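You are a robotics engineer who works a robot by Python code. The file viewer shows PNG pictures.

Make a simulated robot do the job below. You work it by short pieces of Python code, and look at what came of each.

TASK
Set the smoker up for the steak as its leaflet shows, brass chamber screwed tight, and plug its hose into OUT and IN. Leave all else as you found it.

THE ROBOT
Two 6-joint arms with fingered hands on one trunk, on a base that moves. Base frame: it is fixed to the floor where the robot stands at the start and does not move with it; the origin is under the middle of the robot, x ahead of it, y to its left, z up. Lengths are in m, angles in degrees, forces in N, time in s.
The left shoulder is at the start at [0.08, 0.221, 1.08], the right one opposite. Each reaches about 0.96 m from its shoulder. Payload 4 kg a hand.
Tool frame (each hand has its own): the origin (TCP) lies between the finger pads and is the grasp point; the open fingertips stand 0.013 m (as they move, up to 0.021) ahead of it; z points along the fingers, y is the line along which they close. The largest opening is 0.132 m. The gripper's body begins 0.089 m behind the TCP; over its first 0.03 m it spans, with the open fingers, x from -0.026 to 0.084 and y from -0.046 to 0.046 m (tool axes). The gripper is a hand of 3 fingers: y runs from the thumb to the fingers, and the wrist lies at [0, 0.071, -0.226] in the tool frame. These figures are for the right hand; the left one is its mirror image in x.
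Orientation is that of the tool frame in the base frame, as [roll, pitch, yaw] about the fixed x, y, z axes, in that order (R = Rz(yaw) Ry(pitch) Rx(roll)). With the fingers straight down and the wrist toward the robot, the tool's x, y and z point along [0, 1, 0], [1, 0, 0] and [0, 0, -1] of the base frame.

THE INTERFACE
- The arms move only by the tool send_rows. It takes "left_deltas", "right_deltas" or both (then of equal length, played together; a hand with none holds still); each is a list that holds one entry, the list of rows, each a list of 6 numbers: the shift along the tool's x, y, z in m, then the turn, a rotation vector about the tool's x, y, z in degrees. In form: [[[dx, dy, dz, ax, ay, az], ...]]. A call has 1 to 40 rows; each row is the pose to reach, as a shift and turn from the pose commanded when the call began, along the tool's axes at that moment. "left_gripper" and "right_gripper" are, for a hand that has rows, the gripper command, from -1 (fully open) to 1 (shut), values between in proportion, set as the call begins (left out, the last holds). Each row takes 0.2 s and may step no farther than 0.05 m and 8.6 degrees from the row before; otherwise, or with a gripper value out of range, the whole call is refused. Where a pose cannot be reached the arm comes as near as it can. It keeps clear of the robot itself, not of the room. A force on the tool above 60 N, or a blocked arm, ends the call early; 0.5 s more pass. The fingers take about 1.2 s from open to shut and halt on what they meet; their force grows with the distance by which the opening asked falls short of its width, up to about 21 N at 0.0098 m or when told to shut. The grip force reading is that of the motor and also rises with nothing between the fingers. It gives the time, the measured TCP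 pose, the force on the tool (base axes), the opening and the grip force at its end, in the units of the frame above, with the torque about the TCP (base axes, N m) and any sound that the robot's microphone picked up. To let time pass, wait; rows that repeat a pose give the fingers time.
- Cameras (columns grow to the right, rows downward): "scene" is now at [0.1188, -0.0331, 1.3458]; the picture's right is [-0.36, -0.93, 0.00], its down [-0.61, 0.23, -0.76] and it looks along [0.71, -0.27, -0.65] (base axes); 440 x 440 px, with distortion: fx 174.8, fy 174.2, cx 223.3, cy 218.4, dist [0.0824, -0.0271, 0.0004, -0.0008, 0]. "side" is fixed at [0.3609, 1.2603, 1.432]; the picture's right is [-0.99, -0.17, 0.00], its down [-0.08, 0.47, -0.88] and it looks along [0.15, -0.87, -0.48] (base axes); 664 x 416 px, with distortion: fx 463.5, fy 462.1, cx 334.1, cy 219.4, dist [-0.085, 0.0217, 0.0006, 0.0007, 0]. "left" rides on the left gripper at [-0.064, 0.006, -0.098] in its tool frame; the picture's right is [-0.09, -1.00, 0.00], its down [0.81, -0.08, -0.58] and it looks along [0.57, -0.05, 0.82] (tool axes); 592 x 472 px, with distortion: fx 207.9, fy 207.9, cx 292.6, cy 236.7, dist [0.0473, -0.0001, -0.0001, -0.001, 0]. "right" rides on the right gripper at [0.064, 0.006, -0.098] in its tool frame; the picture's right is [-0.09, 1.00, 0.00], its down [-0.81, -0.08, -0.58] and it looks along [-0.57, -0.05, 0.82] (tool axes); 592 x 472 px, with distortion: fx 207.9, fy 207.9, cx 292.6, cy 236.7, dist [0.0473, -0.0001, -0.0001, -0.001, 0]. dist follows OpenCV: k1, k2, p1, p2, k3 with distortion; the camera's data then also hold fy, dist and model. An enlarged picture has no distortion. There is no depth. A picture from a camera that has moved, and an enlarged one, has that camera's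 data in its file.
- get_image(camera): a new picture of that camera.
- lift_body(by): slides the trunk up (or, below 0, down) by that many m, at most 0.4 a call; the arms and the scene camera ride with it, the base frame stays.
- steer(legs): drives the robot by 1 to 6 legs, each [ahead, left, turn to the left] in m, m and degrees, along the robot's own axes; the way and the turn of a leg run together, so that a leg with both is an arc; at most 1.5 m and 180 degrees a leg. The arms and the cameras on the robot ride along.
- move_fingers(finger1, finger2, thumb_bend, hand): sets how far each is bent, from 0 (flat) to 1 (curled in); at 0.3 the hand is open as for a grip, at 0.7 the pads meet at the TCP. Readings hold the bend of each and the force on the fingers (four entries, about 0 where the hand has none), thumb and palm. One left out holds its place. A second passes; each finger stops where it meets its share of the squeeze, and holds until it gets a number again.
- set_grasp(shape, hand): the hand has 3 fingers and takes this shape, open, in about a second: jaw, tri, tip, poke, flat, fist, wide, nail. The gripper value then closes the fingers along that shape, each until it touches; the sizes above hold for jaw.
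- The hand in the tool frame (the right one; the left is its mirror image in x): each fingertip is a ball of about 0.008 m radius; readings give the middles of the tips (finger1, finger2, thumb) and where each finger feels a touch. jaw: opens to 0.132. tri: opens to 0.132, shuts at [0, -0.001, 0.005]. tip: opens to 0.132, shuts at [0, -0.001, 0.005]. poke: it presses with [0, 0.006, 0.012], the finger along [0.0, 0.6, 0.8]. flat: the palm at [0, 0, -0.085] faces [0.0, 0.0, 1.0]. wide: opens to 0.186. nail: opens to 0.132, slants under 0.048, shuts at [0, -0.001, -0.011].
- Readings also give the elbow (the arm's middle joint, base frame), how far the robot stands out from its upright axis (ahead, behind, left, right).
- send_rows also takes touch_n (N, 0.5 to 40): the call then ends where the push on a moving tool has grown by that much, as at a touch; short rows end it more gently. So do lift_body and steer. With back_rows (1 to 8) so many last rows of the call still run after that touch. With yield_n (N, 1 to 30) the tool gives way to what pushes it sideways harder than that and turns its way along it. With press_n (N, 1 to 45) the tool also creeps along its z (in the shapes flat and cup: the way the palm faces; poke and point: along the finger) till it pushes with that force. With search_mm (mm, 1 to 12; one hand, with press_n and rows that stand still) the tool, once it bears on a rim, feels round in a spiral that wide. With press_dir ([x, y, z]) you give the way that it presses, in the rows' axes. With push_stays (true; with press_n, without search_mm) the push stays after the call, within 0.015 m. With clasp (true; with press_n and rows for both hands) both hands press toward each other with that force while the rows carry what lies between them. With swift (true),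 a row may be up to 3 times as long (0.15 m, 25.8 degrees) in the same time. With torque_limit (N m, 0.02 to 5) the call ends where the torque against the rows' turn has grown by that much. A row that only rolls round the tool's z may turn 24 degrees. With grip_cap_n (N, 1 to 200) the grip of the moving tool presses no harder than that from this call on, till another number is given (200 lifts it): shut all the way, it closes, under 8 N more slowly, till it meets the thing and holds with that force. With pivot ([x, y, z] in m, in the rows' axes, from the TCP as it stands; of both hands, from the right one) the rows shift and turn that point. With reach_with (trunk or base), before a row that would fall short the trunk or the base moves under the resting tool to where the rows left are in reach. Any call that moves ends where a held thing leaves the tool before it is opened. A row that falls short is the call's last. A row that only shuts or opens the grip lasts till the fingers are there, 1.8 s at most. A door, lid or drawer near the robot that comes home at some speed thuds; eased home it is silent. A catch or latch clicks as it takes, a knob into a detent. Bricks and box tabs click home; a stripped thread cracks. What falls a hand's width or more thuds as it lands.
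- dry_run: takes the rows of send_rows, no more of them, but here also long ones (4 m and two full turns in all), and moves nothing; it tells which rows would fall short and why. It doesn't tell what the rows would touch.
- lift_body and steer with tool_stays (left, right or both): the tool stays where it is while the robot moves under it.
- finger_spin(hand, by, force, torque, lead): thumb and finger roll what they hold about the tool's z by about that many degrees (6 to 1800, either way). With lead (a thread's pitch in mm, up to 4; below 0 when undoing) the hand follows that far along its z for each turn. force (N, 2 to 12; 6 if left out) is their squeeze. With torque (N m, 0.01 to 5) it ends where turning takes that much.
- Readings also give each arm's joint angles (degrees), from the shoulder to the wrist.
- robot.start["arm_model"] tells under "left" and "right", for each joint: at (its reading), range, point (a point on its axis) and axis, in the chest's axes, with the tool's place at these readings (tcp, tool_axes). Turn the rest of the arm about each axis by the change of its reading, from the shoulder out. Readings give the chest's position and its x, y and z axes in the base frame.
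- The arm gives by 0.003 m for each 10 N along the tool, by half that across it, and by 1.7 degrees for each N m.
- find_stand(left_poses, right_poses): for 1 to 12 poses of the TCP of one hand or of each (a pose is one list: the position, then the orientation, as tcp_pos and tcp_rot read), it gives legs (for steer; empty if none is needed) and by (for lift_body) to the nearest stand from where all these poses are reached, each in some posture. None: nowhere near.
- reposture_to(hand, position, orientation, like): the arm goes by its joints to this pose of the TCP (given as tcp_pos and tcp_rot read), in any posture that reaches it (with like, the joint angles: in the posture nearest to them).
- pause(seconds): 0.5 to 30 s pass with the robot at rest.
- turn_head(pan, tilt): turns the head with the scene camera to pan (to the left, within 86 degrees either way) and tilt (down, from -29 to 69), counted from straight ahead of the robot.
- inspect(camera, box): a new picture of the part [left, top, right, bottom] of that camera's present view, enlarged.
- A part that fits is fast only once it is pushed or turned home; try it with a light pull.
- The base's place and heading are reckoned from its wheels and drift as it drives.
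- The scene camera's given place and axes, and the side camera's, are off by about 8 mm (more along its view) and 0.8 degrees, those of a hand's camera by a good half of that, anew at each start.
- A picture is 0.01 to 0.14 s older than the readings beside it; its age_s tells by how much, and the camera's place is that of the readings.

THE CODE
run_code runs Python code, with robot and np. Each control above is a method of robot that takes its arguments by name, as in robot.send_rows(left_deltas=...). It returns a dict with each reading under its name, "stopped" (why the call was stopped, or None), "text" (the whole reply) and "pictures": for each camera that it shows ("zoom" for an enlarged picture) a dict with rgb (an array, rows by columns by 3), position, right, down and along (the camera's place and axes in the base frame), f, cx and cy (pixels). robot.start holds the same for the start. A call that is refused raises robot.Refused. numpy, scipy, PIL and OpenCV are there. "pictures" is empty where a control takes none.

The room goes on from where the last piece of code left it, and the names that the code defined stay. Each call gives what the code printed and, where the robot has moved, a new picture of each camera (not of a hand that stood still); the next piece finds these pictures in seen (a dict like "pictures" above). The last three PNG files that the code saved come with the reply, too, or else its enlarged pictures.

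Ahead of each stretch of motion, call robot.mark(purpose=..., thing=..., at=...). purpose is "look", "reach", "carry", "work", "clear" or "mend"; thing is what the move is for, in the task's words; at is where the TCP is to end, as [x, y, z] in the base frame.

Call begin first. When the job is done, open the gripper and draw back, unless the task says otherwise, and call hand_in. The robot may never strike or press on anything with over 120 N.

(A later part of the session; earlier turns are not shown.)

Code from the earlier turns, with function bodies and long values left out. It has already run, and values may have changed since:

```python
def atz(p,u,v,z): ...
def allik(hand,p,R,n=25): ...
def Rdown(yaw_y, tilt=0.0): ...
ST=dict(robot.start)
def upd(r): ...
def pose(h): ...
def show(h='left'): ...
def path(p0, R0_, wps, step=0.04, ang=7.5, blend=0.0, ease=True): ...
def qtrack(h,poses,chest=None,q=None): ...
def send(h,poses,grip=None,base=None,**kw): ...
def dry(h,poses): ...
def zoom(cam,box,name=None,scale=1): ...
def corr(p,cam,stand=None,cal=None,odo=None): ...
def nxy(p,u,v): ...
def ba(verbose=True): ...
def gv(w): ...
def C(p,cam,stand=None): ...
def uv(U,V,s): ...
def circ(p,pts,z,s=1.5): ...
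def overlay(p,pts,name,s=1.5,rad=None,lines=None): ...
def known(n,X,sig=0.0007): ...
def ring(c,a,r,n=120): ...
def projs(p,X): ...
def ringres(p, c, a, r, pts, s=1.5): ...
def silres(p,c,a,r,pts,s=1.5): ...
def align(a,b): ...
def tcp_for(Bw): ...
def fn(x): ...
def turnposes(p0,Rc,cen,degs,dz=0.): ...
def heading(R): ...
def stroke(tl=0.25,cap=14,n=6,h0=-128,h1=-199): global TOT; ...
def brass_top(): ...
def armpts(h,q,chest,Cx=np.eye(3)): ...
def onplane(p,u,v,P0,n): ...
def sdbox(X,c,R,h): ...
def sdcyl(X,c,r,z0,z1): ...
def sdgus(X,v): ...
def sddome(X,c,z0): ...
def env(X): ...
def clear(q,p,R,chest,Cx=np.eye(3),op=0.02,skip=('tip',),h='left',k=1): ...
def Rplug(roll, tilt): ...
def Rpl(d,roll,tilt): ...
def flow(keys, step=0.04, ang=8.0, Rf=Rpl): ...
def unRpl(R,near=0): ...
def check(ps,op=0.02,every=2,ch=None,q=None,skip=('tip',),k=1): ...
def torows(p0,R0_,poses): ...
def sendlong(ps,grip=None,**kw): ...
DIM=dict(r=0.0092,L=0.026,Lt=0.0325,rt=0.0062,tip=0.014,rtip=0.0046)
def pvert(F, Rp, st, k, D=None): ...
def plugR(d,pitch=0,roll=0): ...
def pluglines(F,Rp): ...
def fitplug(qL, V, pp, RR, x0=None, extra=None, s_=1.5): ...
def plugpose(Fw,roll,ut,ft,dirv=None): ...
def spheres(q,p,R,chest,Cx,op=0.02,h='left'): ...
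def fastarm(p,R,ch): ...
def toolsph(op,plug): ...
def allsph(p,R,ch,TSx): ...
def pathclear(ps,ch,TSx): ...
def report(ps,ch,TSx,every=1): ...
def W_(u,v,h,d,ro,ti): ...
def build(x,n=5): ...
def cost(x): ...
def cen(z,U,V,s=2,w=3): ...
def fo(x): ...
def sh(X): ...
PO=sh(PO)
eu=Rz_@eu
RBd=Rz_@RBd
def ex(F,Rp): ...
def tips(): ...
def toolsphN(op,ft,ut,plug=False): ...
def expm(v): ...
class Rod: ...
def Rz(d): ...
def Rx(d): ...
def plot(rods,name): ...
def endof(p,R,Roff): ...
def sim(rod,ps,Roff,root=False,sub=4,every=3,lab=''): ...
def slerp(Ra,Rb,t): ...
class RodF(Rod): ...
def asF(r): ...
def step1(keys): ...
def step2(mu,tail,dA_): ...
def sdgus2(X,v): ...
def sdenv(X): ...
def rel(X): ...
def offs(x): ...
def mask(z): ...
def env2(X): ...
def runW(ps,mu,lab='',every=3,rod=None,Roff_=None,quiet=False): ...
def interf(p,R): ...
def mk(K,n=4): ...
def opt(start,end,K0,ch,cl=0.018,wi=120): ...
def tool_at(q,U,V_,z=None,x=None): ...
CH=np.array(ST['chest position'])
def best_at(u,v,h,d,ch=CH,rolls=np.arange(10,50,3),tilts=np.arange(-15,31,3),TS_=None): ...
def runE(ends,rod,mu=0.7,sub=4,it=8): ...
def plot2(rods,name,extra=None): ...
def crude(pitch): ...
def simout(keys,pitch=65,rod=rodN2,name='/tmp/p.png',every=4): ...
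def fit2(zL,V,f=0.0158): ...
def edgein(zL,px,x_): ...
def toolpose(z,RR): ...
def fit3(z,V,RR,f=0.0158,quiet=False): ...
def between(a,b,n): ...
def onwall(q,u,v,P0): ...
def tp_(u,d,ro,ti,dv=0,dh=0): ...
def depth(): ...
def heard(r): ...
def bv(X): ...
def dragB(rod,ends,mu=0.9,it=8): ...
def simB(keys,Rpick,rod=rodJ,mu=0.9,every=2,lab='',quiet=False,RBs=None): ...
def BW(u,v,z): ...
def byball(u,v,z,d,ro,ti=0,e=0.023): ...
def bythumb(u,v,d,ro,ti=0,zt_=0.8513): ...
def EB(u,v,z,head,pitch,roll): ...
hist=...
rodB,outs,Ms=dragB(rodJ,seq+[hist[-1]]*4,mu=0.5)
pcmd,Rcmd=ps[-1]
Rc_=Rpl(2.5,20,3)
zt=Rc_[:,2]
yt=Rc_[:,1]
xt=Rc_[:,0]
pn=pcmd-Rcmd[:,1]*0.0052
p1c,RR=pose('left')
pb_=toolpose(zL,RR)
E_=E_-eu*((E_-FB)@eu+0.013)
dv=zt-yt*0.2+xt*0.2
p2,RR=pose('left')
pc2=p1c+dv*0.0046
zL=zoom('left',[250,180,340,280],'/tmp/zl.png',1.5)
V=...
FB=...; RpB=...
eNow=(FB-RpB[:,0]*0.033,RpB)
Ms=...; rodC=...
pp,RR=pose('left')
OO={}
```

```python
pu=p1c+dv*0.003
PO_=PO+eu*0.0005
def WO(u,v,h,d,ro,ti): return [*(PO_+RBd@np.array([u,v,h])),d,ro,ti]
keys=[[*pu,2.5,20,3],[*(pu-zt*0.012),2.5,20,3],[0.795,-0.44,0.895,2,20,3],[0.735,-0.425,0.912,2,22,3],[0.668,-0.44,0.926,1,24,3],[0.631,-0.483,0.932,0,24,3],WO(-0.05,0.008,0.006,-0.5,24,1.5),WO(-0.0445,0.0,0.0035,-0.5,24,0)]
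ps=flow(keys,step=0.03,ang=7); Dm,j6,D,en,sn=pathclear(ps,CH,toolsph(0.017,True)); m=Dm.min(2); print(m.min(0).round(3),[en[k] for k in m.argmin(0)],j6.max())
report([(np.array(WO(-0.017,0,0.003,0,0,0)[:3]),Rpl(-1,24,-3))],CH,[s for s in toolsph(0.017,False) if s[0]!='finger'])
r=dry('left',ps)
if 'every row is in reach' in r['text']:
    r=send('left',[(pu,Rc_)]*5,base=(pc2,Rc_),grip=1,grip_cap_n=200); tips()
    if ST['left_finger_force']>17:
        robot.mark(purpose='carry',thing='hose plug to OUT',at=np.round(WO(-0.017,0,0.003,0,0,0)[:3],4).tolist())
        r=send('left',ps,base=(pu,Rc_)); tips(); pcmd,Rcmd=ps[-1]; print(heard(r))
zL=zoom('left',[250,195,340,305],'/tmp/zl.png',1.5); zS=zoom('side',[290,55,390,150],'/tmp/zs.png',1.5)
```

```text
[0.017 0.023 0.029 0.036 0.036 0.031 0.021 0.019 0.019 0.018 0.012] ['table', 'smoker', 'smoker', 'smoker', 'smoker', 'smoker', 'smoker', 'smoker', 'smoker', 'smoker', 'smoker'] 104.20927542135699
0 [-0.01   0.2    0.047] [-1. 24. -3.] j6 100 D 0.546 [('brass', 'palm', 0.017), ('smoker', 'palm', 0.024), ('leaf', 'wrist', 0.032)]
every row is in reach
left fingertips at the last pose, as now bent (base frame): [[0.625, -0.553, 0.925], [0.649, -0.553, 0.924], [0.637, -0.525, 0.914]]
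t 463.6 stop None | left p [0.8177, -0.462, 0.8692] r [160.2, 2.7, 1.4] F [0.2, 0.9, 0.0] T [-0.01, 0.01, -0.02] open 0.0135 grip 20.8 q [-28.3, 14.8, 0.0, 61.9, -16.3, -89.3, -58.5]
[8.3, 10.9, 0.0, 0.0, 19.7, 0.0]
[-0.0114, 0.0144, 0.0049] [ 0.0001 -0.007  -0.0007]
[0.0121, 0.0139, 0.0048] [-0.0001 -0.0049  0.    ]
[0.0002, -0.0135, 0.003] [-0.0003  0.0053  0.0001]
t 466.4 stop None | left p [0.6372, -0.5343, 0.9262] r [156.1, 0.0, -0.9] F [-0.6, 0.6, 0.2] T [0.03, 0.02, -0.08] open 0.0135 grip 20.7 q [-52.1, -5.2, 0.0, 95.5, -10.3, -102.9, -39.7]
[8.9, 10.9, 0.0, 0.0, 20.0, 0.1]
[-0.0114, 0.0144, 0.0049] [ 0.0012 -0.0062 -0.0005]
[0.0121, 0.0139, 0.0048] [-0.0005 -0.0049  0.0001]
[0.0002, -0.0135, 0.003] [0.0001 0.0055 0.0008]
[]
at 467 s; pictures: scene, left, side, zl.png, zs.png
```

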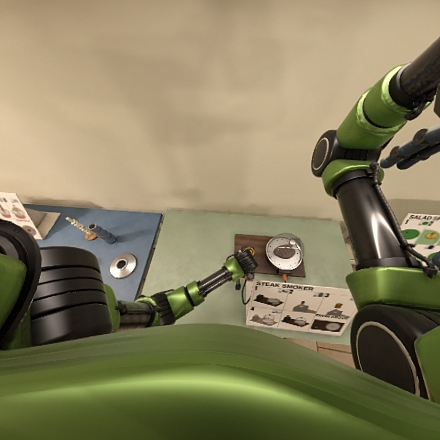

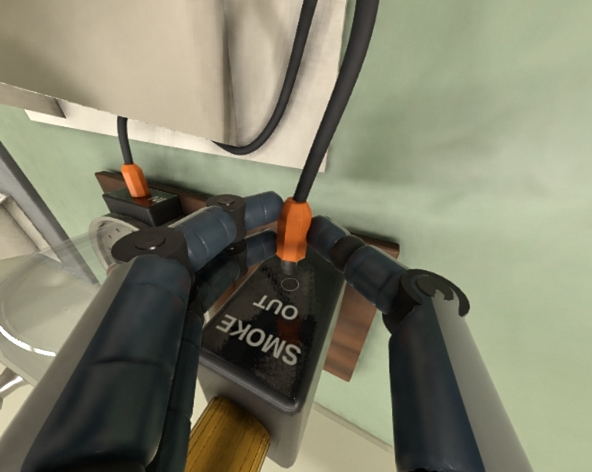

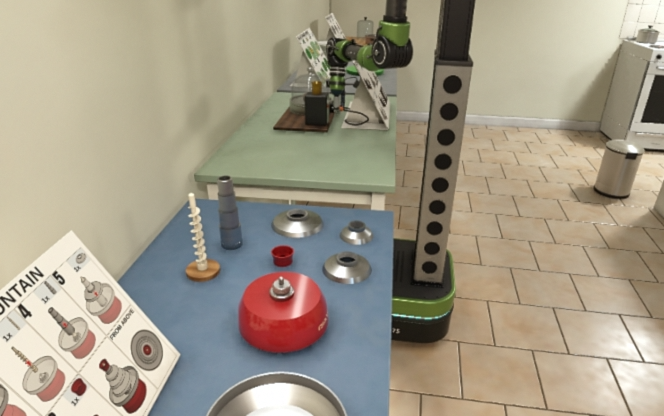

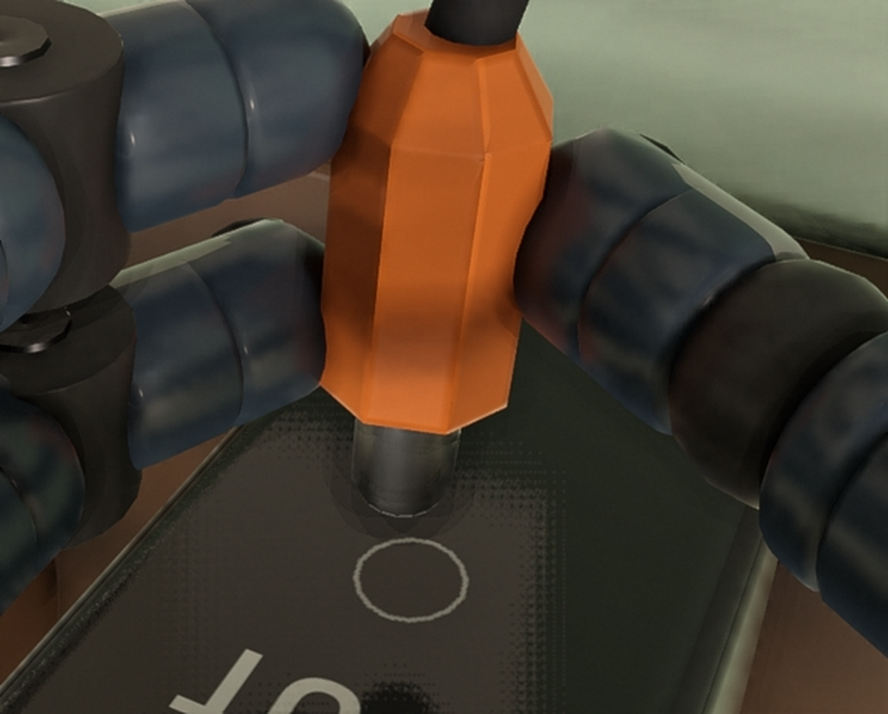

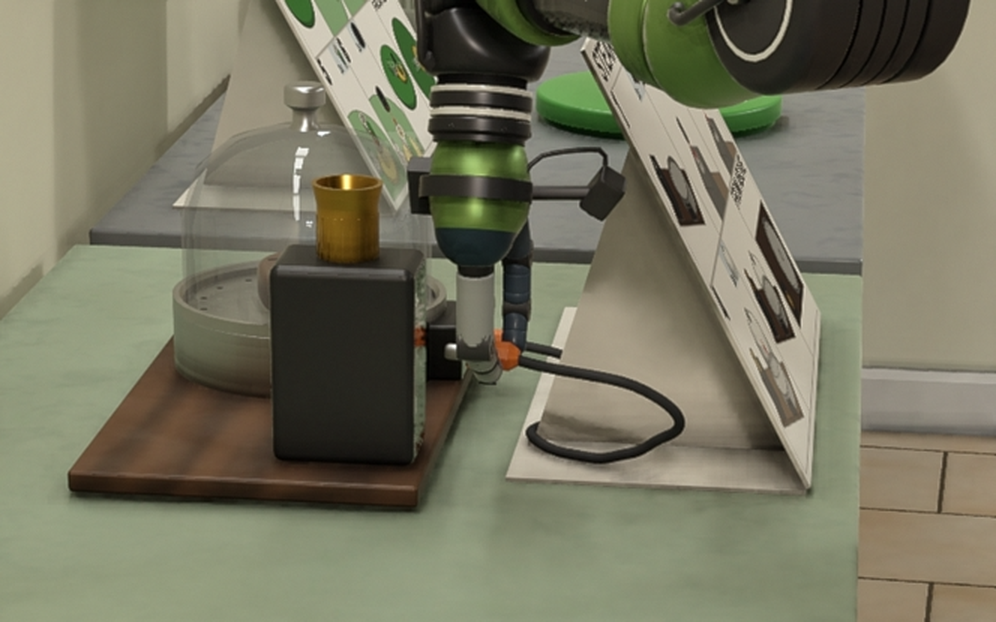

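```python
pp,RR=pose('left'); qL=C(zL,'left')
V={('f',-2):(321,386),('f',-1):(361,423),('f',1):(446,434),('f',2):(507,406),('r',-1):(391,148),('r',1):(487,156),('r',2):(552,142),('r',3):(553,101),('t',-1):(422,50),('t',1):(479,57),('t',2):(516,50),('t',-2):(391,32),('t',-3):(396,14)}
x6_,F,Rp=fit3(zL,V,RR,None); x6_,F,Rp=fit3(zL,V,RR,x6_[0]-0.0006)
ring_=onwall(qL,*uv(411,579.5,1.5),PO_); print('ring uvh',((ring_-PO_)@RBd).round(4))
print('face uvh',((F-PO_)@RBd).round(4),'tip',((F+Rp[:,0]*0.014-PO_)@RBd).round(4),'axis',(Rp[:,0]@RBd).round(3))
# ring size as a check of the wall's distance (same ring as at IN)
print('ring width',np.linalg.norm(onwall(qL,*uv(355,578,1.5),PO_)-onwall(qL,*uv(467,581,1.5),PO_)))
pt=toolpose(zL,RR); tipT=RR.T@(F+Rp[:,0]*0.014-pt); axT=RR.T@Rp[:,0]
for d,ti in ((0,0),(0.5,0),(1,-1),(0,-1)): print(d,ti,(Rpl(d,24,ti)@axT@RBd).round(3))
```

```text
plug in tool [ 0.0162 -0.0003  0.0039] [ 5.1 -2.6 -0.4] res 3.9
  balls on the flats (along, side, up) mm [[-28.1, -15.1, 1.6], [-4.1, -15.0, 0.5], [-16.3, 14.9, -0.5]]
plug in tool [ 0.0156 -0.0002  0.0033] [ 5.1 -1.8 -0.3] res 3.5
  balls on the flats (along, side, up) mm [[-27.5, -15.2, 0.5], [-3.5, -15.1, -0.3], [-15.7, 14.8, -1.3]]
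ring uvh [-0.     -0.0003 -0.0001]
face uvh [-0.0284  0.0001  0.002 ] tip [-0.0144 -0.0006  0.0024] axis [ 0.998 -0.05   0.031]
ring width 0.011475370060451396
0 0 [ 0.999 -0.035  0.031]
0.5 0 [ 0.999 -0.026  0.031]
1 -1 [ 0.999 -0.01   0.046]
0 -1 [ 0.999 -0.027  0.046]
at 467 s; pictures: none, as the robot has not moved
```

```python
print('pt',pt,'RR',RR,'tipT',tipT,'axT',axT,'ring',ring_,'pcmd',pcmd)
print(unRpl(RR),unRpl(Rcmd))
print(depth())
```

```text
pt [ 0.63815463 -0.5352194   0.92597226] RR [[ 0.99987663 -0.01436048 -0.00636369]
 [-0.01570732 -0.91414117 -0.40509161]
 [ 0.          0.40514159 -0.91425396]] tipT [ 0.02957177 -0.00012384  0.00286113] axT [ 0.99951008  0.00600293 -0.03071751] ring [ 0.68213349 -0.53591618  0.92076286] pcmd [ 0.63765762 -0.53742179  0.9244    ]
[-0.89999908 23.90001962  0.00000042] [-0.49999983 24.00000613  0.00000008]
[-0.0154  0.0007  0.0028]
at 467 s; pictures: none, as the robot has not moved
```

```python
show(); tips()
for d,ti in [(0.5,0),(-1,0),(-1,-2),(0.5,-2),(2,-2),(2,0),(2,2),(-2,-3)]:
    p_,R_=tp_(0.0,d,24,ti)
    ax=(R_@axT)@RBd
    T=np.array(ST['left_fingertips'])
    print(d,ti,'axis',ax.round(3))
print(ST['left_fingertips'])
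print({k:v for k,v in ST.items() if 'left' in k})
z=zoom('left',[230,175,360,305],'a.png')
z2=zoom('side',[290,55,390,150],'b.png')
z3=zoom('scene',[215,225,315,315],'c.png')
```

```text
t 466.4 stop None | left p [0.6372, -0.5343, 0.9262] r [156.1, 0.0, -0.9] F [-0.6, 0.6, 0.2] T [0.03, 0.02, -0.08] open 0.0135 grip 20.7 q [-52.1, -5.2, 0.0, 95.5, -10.3, -102.9, -39.7]
[8.9, 10.9, 0.0, 0.0, 20.0, 0.1]
[-0.0114, 0.0144, 0.0049] [ 0.0012 -0.0062 -0.0005]
[0.0121, 0.0139, 0.0048] [-0.0005 -0.0049  0.0001]
[0.0002, -0.0135, 0.003] [0.0001 0.0055 0.0008]
0.5 0 axis [ 0.999 -0.026  0.031]
-1 0 axis [ 0.998 -0.052  0.031]
-1 -2 axis [ 0.997 -0.038  0.062]
0.5 -2 axis [ 0.998 -0.012  0.062]
2 -2 axis [0.998 0.015 0.062]
2 0 axis [1.    0.    0.031]
2 2 axis [ 1.    -0.014 -0.001]
-2 -3 axis [ 0.996 -0.048  0.078]
[[-0.0114, 0.0144, 0.0049], [0.0121, 0.0139, 0.0048], [0.0002, -0.0135, 0.003]]
{'left_tcp_pos': [0.6372, -0.5343, 0.9262], 'left_tcp_rot': [156.1, 0.0, -0.9], 'left_wrist_force': [-0.6, 0.6, 0.2], 'left_ft_torque': [0.03, 0.02, -0.08], 'left_opening': 0.0135, 'left_finger_force': 20.7, 'left_shape': 'tip', 'left_bend': [0.67, 0.67, 0.66], 'left_finger forces': [8.9, 10.9, 0.0, 0.0, 20.0, 0.1], 'left_fingertips': [[-0.0114, 0.0144, 0.0049], [0.0121, 0.0139, 0.0048], [0.0002, -0.0135, 0.003]], 'left_joint angles': [-52.1, -5.2, 0.0, 95.5, -10.3, -102.9, -39.7], 'left_elbow': [0.4241, -0.2337, 1.198], 'trunk travel left (down, up)': [-0.827, 0.013], "left joints allow a turn about the tool's z of": [120.0, -220.0], 'left_mean force': [0.28, -0.31, 0.75], 'left_touch': [[-0.0102, 0.0082, 0.0044], [0.0116, 0.009, 0.0049], [0.0003, -0.008, 0.0038]], 'stopped in row 7 (left hand)': "the force on the tool changed by as much as was asked; the commanded pose now lies on the row's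 line, as far along as the tool got", 'stopped in row 9 (left hand)': "the force on the tool changed by as much as was asked; the commanded pose now lies on the row's line, as far along as the tool got", 'stopped in row 8 (left hand)': "the force on the tool changed by as much as was asked; the commanded pose now lies on the row's line, as far along as the tool got", 'left hand out of reach, approached as far as the arm can': 'row 8 (row 8: joint 5 at its end (1 is at the shoulder); short by 0.017 m and 4.0 degrees)', 'stopped in row 6 (left hand)': "the force on the tool changed by as much as was asked; the commanded pose now lies on the row's line, as far along as the tool got", 'stopped in row 17 (left hand)': 'the held thing left the tool; the commanded pose is now the measured one', 'stopped in row 4 (left hand)': "the force on the tool changed by as much as was asked; the commanded pose now lies on the row's line, as far along as the tool got"}
at 467 s; pictures: a.png, b.png, c.png
```

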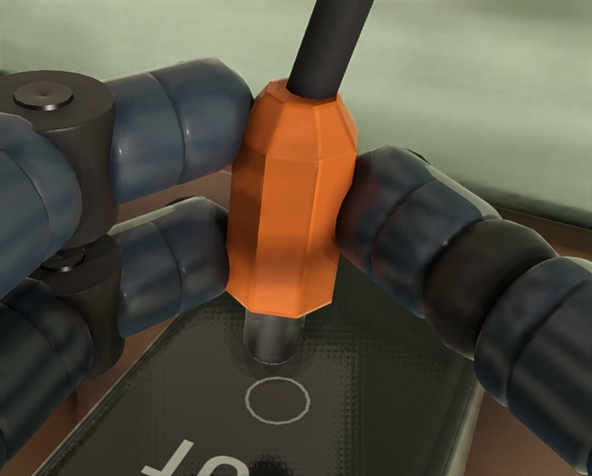

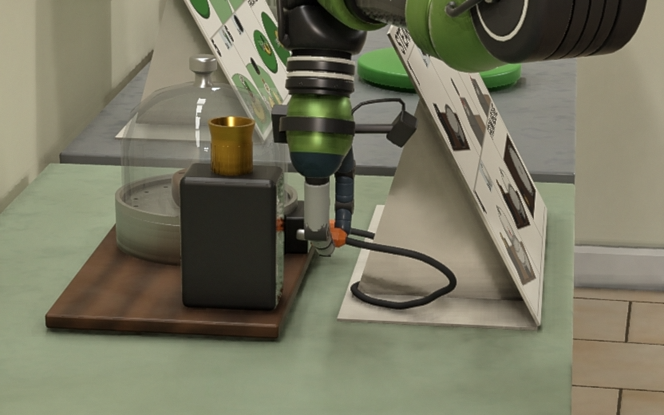

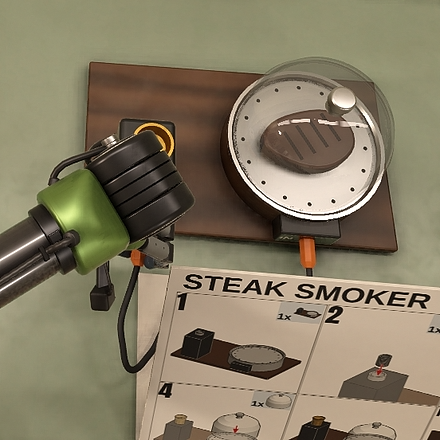

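```python
pend,_=tp_(0.014,0.5,24,0)
robot.mark(purpose='work',thing='hose plug into OUT',at=[float(x) for x in pend])
psI=[tp_(-0.0105,0.5,24,0,0,0.0008),tp_(-0.006,0.5,24,0),tp_(-0.003,0.5,24,0)]
r=send('left',psI,base=(pt,RR),touch_n=4)
print(heard(r)); tips(); print(depth())
z=zoom('left',[250,195,340,295],'a.png')
z2=zoom('side',[315,95,355,125],'b.png')
```

```text
t 468.1 stop None | left p [0.65, -0.5357, 0.9225] r [156.2, 0.0, 0.7] F [-0.3, 0.2, 0.6] T [0.0, 0.0, -0.04] open 0.0136 grip 21.2 q [-50.6, -3.9, 0.0, 93.4, -10.2, -102.2, -39.5]
[]
[8.6, 11.1, 0.0, 0.1, 20.3, 0.0]
[-0.0114, 0.0144, 0.0049] [ 0.0003 -0.0068 -0.0007]
[0.0121, 0.0139, 0.0048] [-0.001  -0.0047 -0.0003]
[0.0002, -0.0135, 0.003] [-0.0003  0.0059  0.0009]
[-0.0026 -0.0004 -0.0009]
at 468 s; pictures: scene, left, side, a.png, b.png
```

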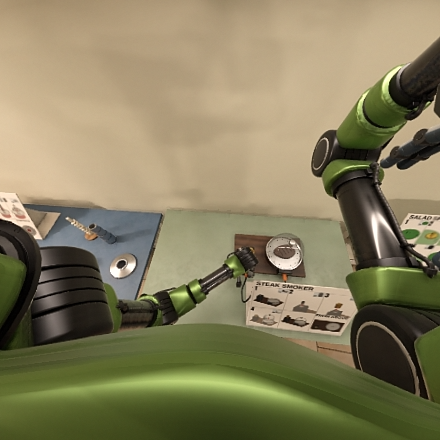

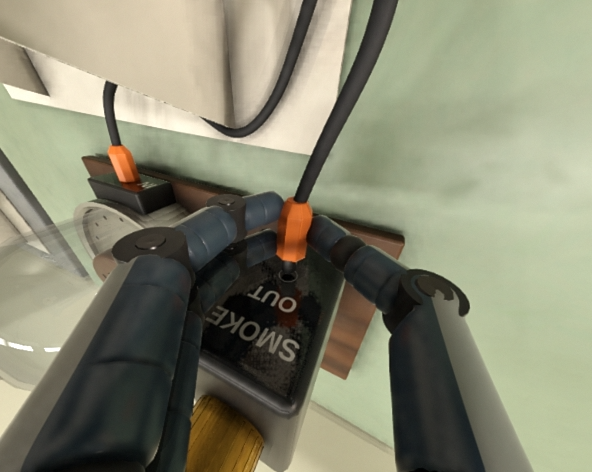

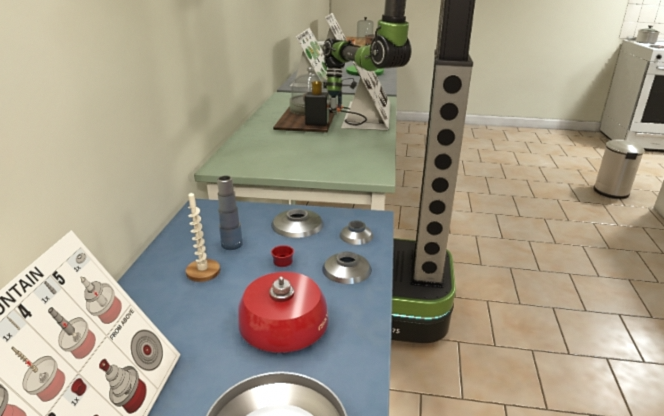

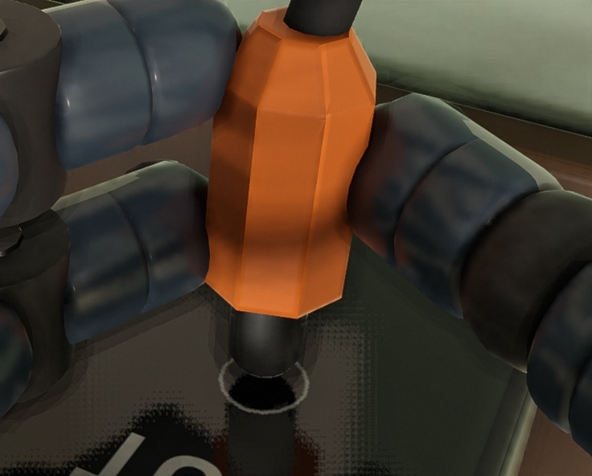

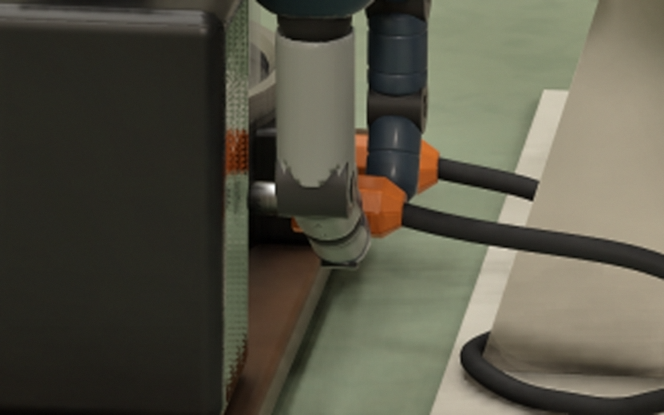

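```python
pcmd,Rcmd=psI[-1]
us=[-0.001,0.002,0.005,0.008,0.0105,0.013]
ds=[0.5,0.5,0.2,-0.3,-0.8,-1.0]; ts=[0,0,-0.3,-0.8,-1.3,-1.5]
ps2=[tp_(u,d,24,t_,0,0.0003) for u,d,t_ in zip(us,ds,ts)]
r=send('left',ps2,base=(pcmd,Rcmd),touch_n=6)
print(heard(r)); tips(); print(depth()); print(r['text'][:600])
z=zoom('left',[230,185,350,305],'a.png')
z2=zoom('side',[315,95,355,125],'b.png')
```

```text
t 473.3 stop stopped in row 6 (left hand): the force on the tool changed by as much as was asked; the commanded pose now lies on the row's line, as far along as the tool got | left p [0.6618, -0.5335, 0.9217] r [156.2, -1.2, 0.1] F [-4.3, 1.3, 0.4] T [0.07, 0.03, -0.03] open 0.014 grip 20.9 q [-49.9, -3.5, 0.0, 93.2, -11.5, -101.1, -40.7]
[]
[9.9, 10.8, 0.0, 0.1, 21.4, 0.1]
[-0.0124, 0.0132, 0.0044] [ 0.0009 -0.0049 -0.0006]
[0.0118, 0.0136, 0.0052] [ 0.0006 -0.0055  0.0007]
[0.0001, -0.0149, 0.003] [0.0001 0.0059 0.0015]
[ 0.0093  0.001  -0.0011]
t: 473.3
left_tcp_pos: [0.6618, -0.5335, 0.9217]
left_tcp_rot: [156.2, -1.2, 0.1]
left_wrist_force: [-4.3, 1.3, 0.4]
left_ft_torque: [0.07, 0.03, -0.03]
left_opening: 0.014
left_finger_force: 20.9
left_shape: tip
left_bend: [0.68, 0.67, 0.66]
left_finger forces: [9.9, 10.8, 0.0, 0.1, 21.4, 0.1]
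left_fingertips: [[-0.0124, 0.0132, 0.0044], [0.0118, 0.0136, 0.0052], [0.0001, -0.0149, 0.003]]
left_touch: [[-0.0115, 0.0083, 0.0038], [0.0124, 0.0081, 0.0059], [0.0002, -0.009, 0.0045]]
left_joint angles: [-49.9, -3.5, 0.0, 93.2, -11.5, -101.1, -40.7]
left_elbow: [0.4324, -0.2462, 1.1981]
right_tcp_p
at 473 s; pictures: scene, left, side, a.png, b.png
```

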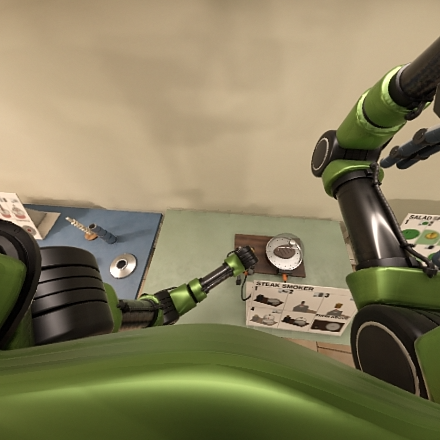

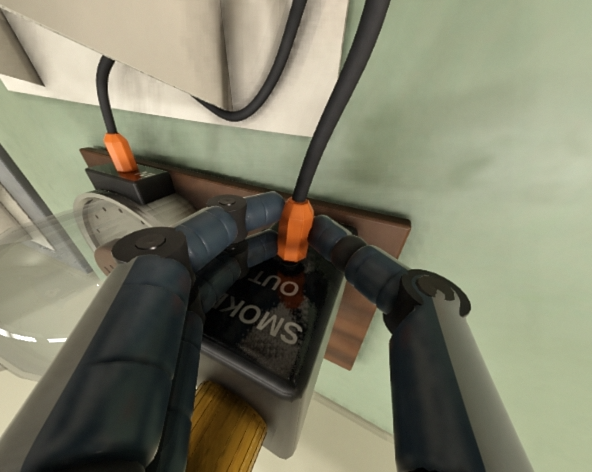

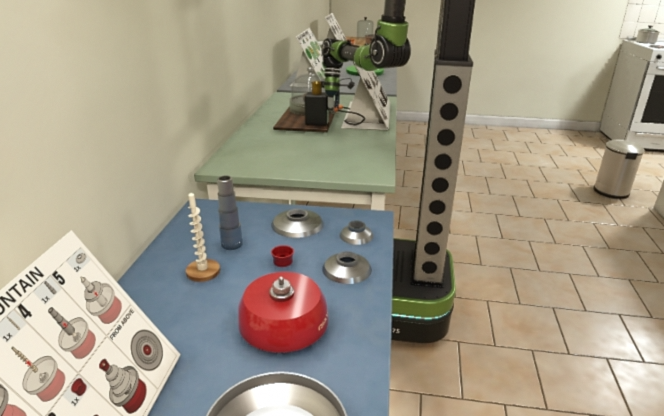

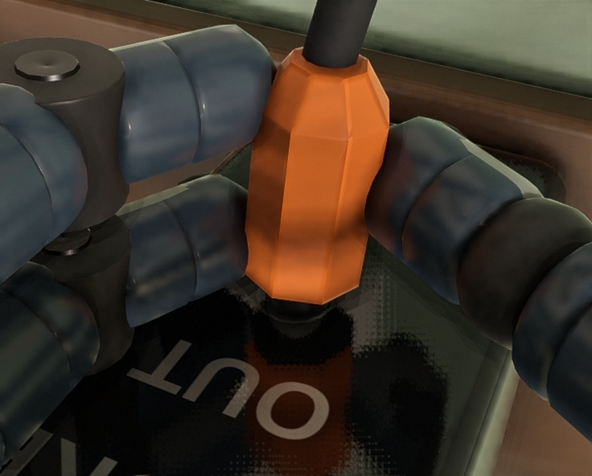

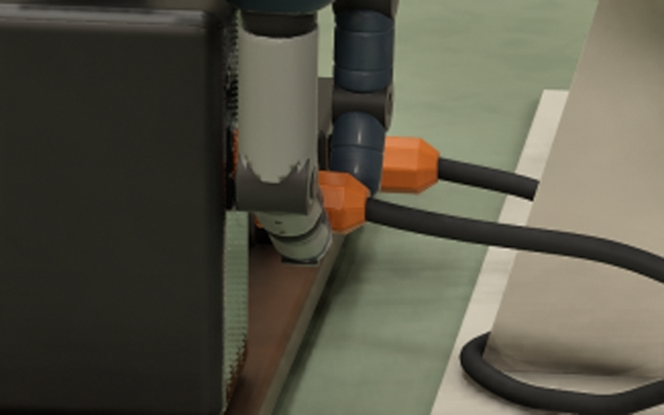

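```python
p0,R0c=pose('left')
ps3=[(p0+eu*s,R0c) for s in (0.002,0.004,0.006,0.008,0.010,0.012,0.014)]
r=send('left',ps3,touch_n=14)
print(heard(r)); tips(); print(depth())
z=zoom('left',[230,185,350,305],'a.png')
z2=zoom('side',[315,95,355,125],'b.png')
```

```text
t 474.9 stop stopped in row 5 (left hand): the force on the tool changed by as much as was asked; the commanded pose now lies on the row's line, as far along as the tool got | left p [0.662, -0.5339, 0.9217] r [156.2, -0.8, -0.5] F [-4.9, 0.7, 1.7] T [0.05, 0.0, -0.01] open 0.014 grip 20.6 q [-49.5, -3.1, 0.0, 92.7, -11.4, -101.3, -41.7]
[]
[10.4, 11.0, 0.0, 0.1, 21.1, 0.0]
[-0.0124, 0.0132, 0.0044] [ 0.0011 -0.0046 -0.0004]
[0.0118, 0.0136, 0.0052] [ 0.0001 -0.0057 -0.0013]
[0.0001, -0.0149, 0.003] [0.0001 0.0052 0.0011]
[ 0.0095  0.0003 -0.0013]
at 475 s; pictures: scene, side, a.png, b.png
```

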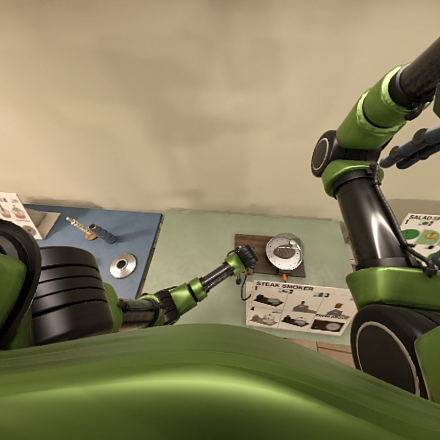

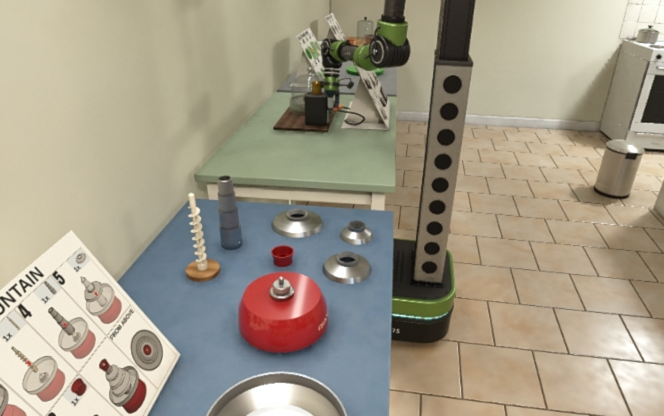

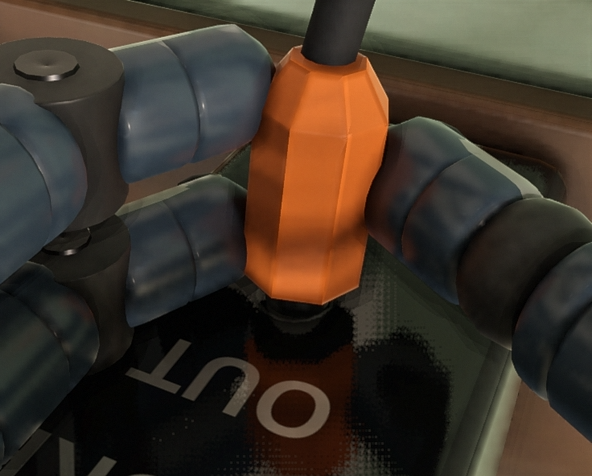

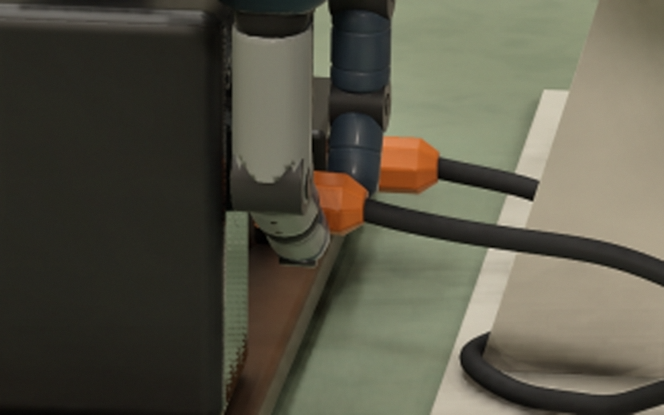

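```python
print(r['text'])
z=zoom('left',[200,170,380,330],'a.png',1.5)
```

```text
t: 474.9
left_tcp_pos: [0.662, -0.5339, 0.9217]
left_tcp_rot: [156.2, -0.8, -0.5]
left_wrist_force: [-4.9, 0.7, 1.7]
left_ft_torque: [0.05, 0.0, -0.01]
left_opening: 0.014
left_finger_force: 20.6
left_shape: tip
left_bend: [0.67, 0.67, 0.66]
left_finger forces: [10.4, 11.0, 0.0, 0.1, 21.1, 0.0]
left_fingertips: [[-0.0124, 0.0132, 0.0044], [0.0118, 0.0136, 0.0052], [0.0001, -0.0149, 0.003]]
left_touch: [[-0.0113, 0.0086, 0.004], [0.0119, 0.0079, 0.0039], [0.0002, -0.0097, 0.0041]]
left_joint angles: [-49.5, -3.1, 0.0, 92.7, -11.4, -101.3, -41.7]
left_elbow: [0.4346, -0.2485, 1.1965]
right_tcp_pos: [0.6047, -0.6738, 1.6301]
right_tcp_rot: [-179.9, 0.0, 89.7]
right_wrist_force: [0.8, -0.3, -1.3]
right_ft_torque: [0.04, -0.02, 0.0]
right_opening: 0.1318
right_finger_force: 0.0
right_shape: jaw
right_bend: [0.3, 0.3, 0.3]
right_finger forces: [0.1, 0.0, 0.0, 0.0, 0.0, 0.1]
right_fingertips: [[0.0116, 0.0734, 0.0048], [-0.0121, 0.0742, 0.005], [0.0001, -0.0755, 0.0032]]
right_joint angles: [-0.7, 78.3, 0.0, 129.3, -0.5, 112.3, 0.3]
right_elbow: [0.7973, -0.6736, 1.5386]
left joints allow a turn about the tool's z of: [110.0, -220.0]
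trunk travel left (down, up): [-0.827, 0.013]
robot x, y, heading: [0.3415, -0.4542, -0.2]
stands out: [0.526, 0.29, 0.321, 0.294]
chest position: [0.3459, -0.4561, 1.5749]
chest axes: [[1.0, -0.005, -0.0017], [0.005, 1.0, 0.0004], [0.0017, -0.0004, 1.0]]
head pan, tilt: [8.0, 60.0]
stopped in row 5 (left hand): the force on the tool changed by as much as was asked; the commanded pose now lies on the row's line, as far along as the tool got
at 475 s; pictures: a.png
```

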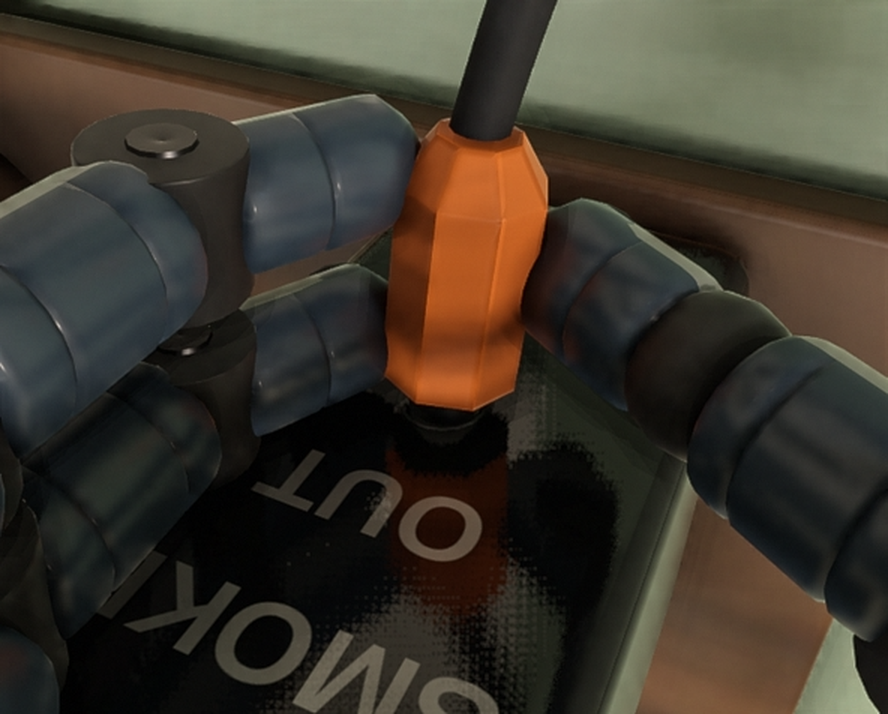

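```python
print(DIM)
p_,R_=pose('left')
for t_ in ST['left_fingertips']:
    print(((p_+R_@np.array(t_)-ring_)@RBd).round(4))
print(unRpl(R_))
qL=C(z,'left')
print(toolpose(z,R_)-p_)
```

```text
{'r': np.float64(0.0089154627752067), 'L': np.float64(0.02636529361891519), 'Lt': np.float64(0.0330689986099381), 'rt': np.float64(0.005288971645826536), 'tip': 0.014, 'rtip': 0.0046}
[-0.0331 -0.0104  0.0021]
[-0.009  -0.0123  0.0018]
[-0.0192  0.0152 -0.0078]
[-0.85282612 23.79753676 -0.87434443]
[-0.00022019 -0.00042605  0.00091524]
at 475 s; pictures: none, as the robot has not moved
```

```python
p0,R0c=pose('left')
pg=p0-eu*0.0068
robot.mark(purpose='reach',thing='hose plug (grip farther back to press it home)',at=[float(x) for x in pg])
r=send('left',[(p0,R0c),(pg,R0c)],grip=gv(0.022))
print(heard(r)); tips(); print(depth())
z=zoom('left',[200,170,380,330],'a.png',1.5)
z2=zoom('side',[315,95,355,125],'b.png')
```

```text
t 477.4 stop None | left p [0.6574, -0.5364, 0.9212] r [155.9, -1.5, 0.3] F [0.0, 1.0, 0.6] T [-0.01, -0.06, -0.01] open 0.0195 grip 0.1 q [-50.5, -3.9, 0.0, 93.3, -11.3, -100.8, -39.8]
[]
[0.0, 0.0, 0.0, 0.1, 0.3, 0.0]
[-0.0113, 0.0169, 0.0051] None
[0.0114, 0.0163, 0.005] None
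[0.0003, -0.0191, 0.003] [-0.0001  0.01   -0.0003]
[ 0.0048 -0.0016 -0.0015]
at 477 s; pictures: scene, left, side, a.png, b.png
```

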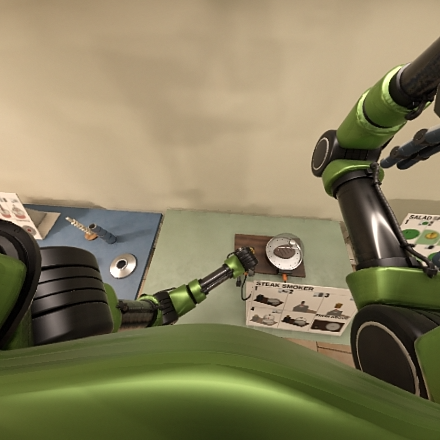

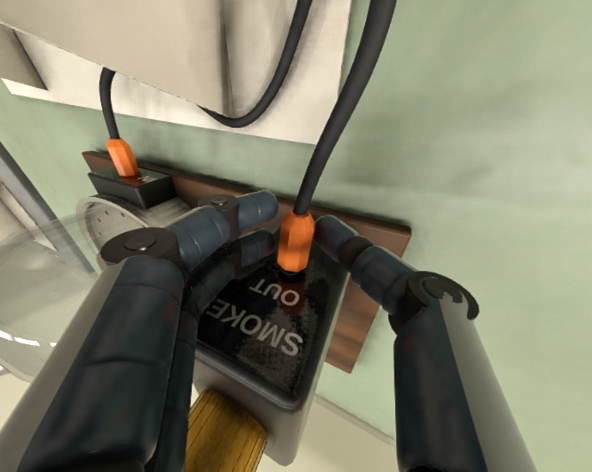

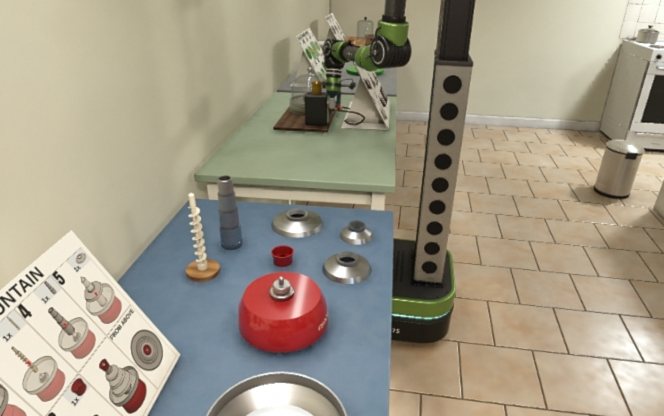

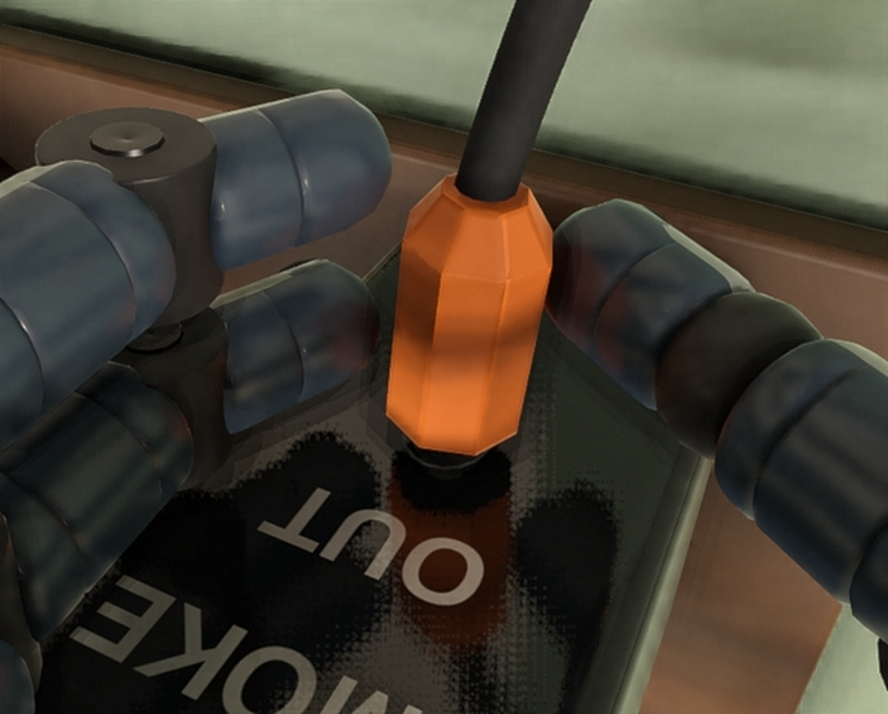

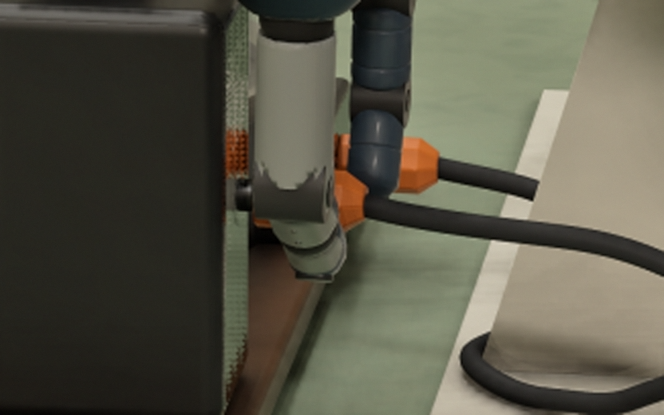

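```python
p_,R_=pose('left')
V={('f',-1):(422,447),('f',1):(476,455),('f',2):(518,433),('f',-2):(387,413),('r',-1):(441,273),('r',1):(507,278),('r',2):(551,258),('r',-2):(402,245)}
x,F,Rp=fit3(z,V,R_,f=None)
pp=toolpose(z,R_)
print('pp-p',pp-p_)
print('face rel ring',((F-ring_)@RBd).round(4),'axis',(Rp[:,0]@RBd).round(3))
for t_ in ST['left_fingertips']:
    print(((pp+R_@np.array(t_)-ring_)@RBd).round(4))
print(unRpl(R_))
```

```text
plug in tool [ 0.0188 -0.0015  0.0006] [ 3.1  2.2 -0.6] res 2.2
  balls on the flats (along, side, up) mm [[-30.5, -15.6, -4.8], [-6.5, -15.3, -3.8], [-18.8, 14.6, -4.8]]
pp-p [-0.00033613  0.00040868  0.00009909]
face rel ring [-0.0062  0.0014 -0.0001] axis [ 0.998 -0.062 -0.005]
[-0.037  -0.0161  0.0025]
[-0.0143 -0.0164  0.0029]
[-0.0239  0.0171 -0.01  ]
[-0.37087512 24.09121766 -1.64315873]
at 477 s; pictures: none, as the robot has not moved
```

```python
p0,R0c=pose('left')
pg=p0-eu*0.0022-R0c[:,1]*0.001-R0c[:,2]*0.0024
r=send('left',[(pg,R0c)])
p1,R1=pose('left')
r=send('left',[(p1,R1)],grip=1.0)
print(heard(r)); tips(); print(depth())
z=zoom('left',[200,170,380,330],'a.png',1.5)
z2=zoom('side',[315,95,355,125],'b.png')
```

```text
t 478.2 stop None | left p [0.6535, -0.5344, 0.9236] r [156.0, -1.3, 0.2] F [-0.1, -0.1, 0.6] T [0.01, -0.04, 0.0] open 0.0216 grip 0.1 q [-50.6, -4.3, 0.0, 94.2, -11.3, -101.3, -39.9]
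t 479.6 stop None | left p [0.6536, -0.5347, 0.9237] r [156.0, -1.3, 0.2] F [0.6, -0.9, 0.4] T [0.0, -0.02, 0.0] open 0.0109 grip 19.0 q [-50.6, -4.3, 0.0, 94.2, -11.3, -101.4, -39.9]
[]
[2.3, 1.6, 0.0, 0.0, 3.9, 0.1]
[-0.0122, 0.0084, 0.0061] [ 0.0044 -0.0051 -0.001 ]
[0.0117, 0.0142, 0.0054] [ 0.0007 -0.0065 -0.0017]
[-0.0005, -0.018, 0.0041] [0.0005 0.0073 0.0009]
[0.0011 0.0002 0.0009]
at 480 s; pictures: scene, left, side, a.png, b.png
```

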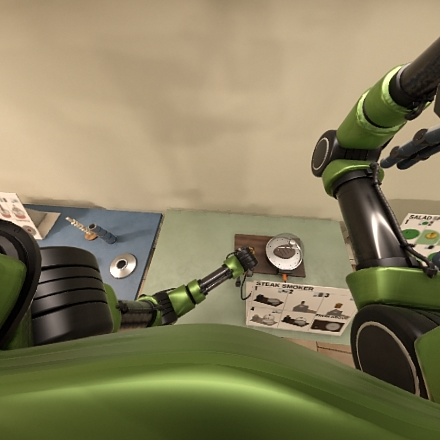

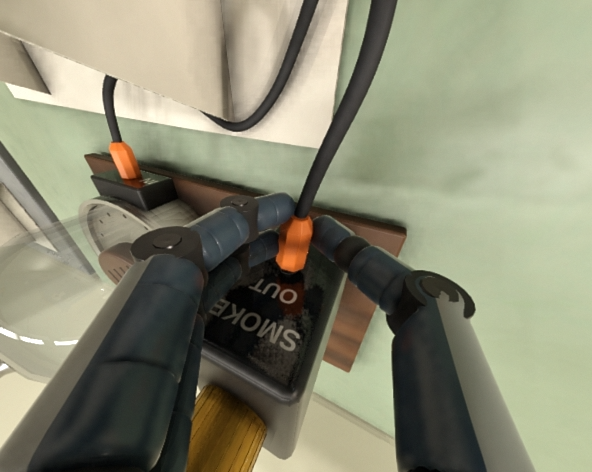

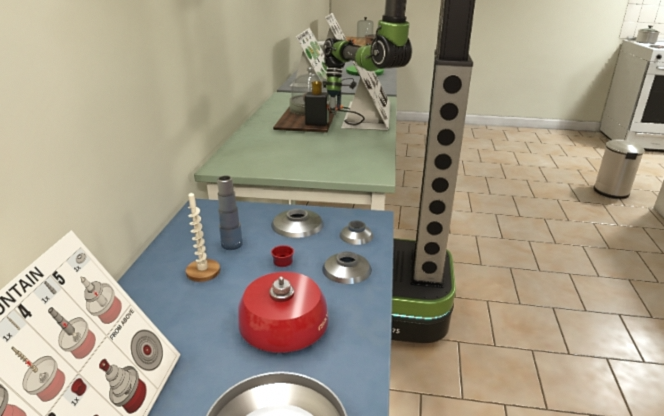

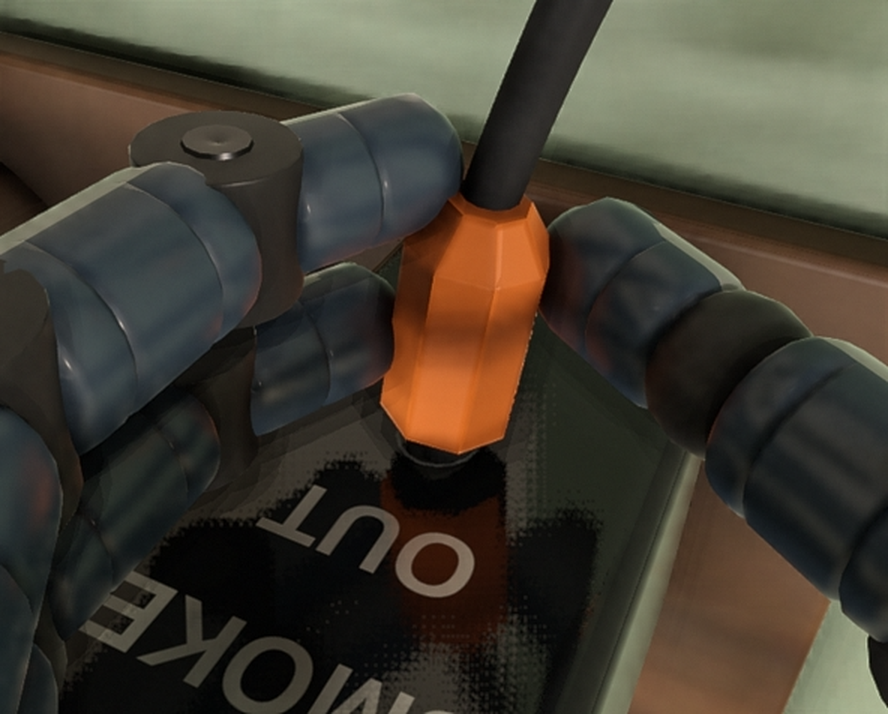

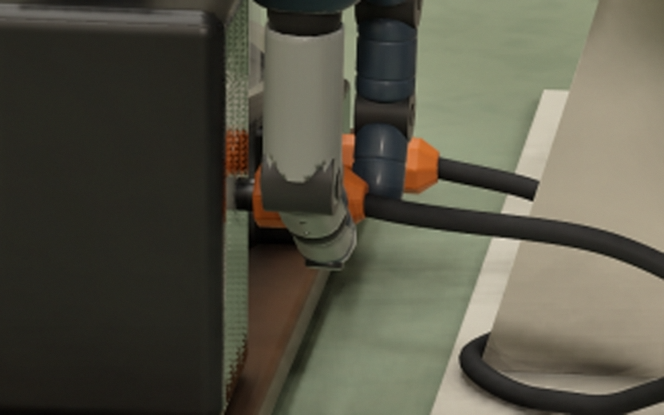

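```python
p_,R_=pose('left')
z=zoom('left',[265,205,325,285],'a.png',1.5)
print(z['rgb'].shape)
r=robot.pause(seconds=0.5); upd(r); show(); tips()
```

```text
(476, 592, 3)
t 480.3 stop None | left p [0.6535, -0.5347, 0.9237] r [156.0, -1.3, 0.1] F [-0.7, -0.6, -0.2] T [-0.04, -0.01, -0.06] open 0.0119 grip 14.6 q [-50.6, -4.3, 0.0, 94.2, -11.3, -101.3, -40.0]
[6.2, 7.5, 0.0, 0.0, 14.8, 0.0]
[-0.0119, 0.0074, 0.0052] [ 0.0043 -0.0021 -0.0012]
[0.0125, 0.013, 0.0052] [-0.0002 -0.0059 -0.0011]
[0.0001, -0.0166, 0.003] [-0.0001  0.0071  0.0007]
at 480 s; pictures: scene, side, a.png
```

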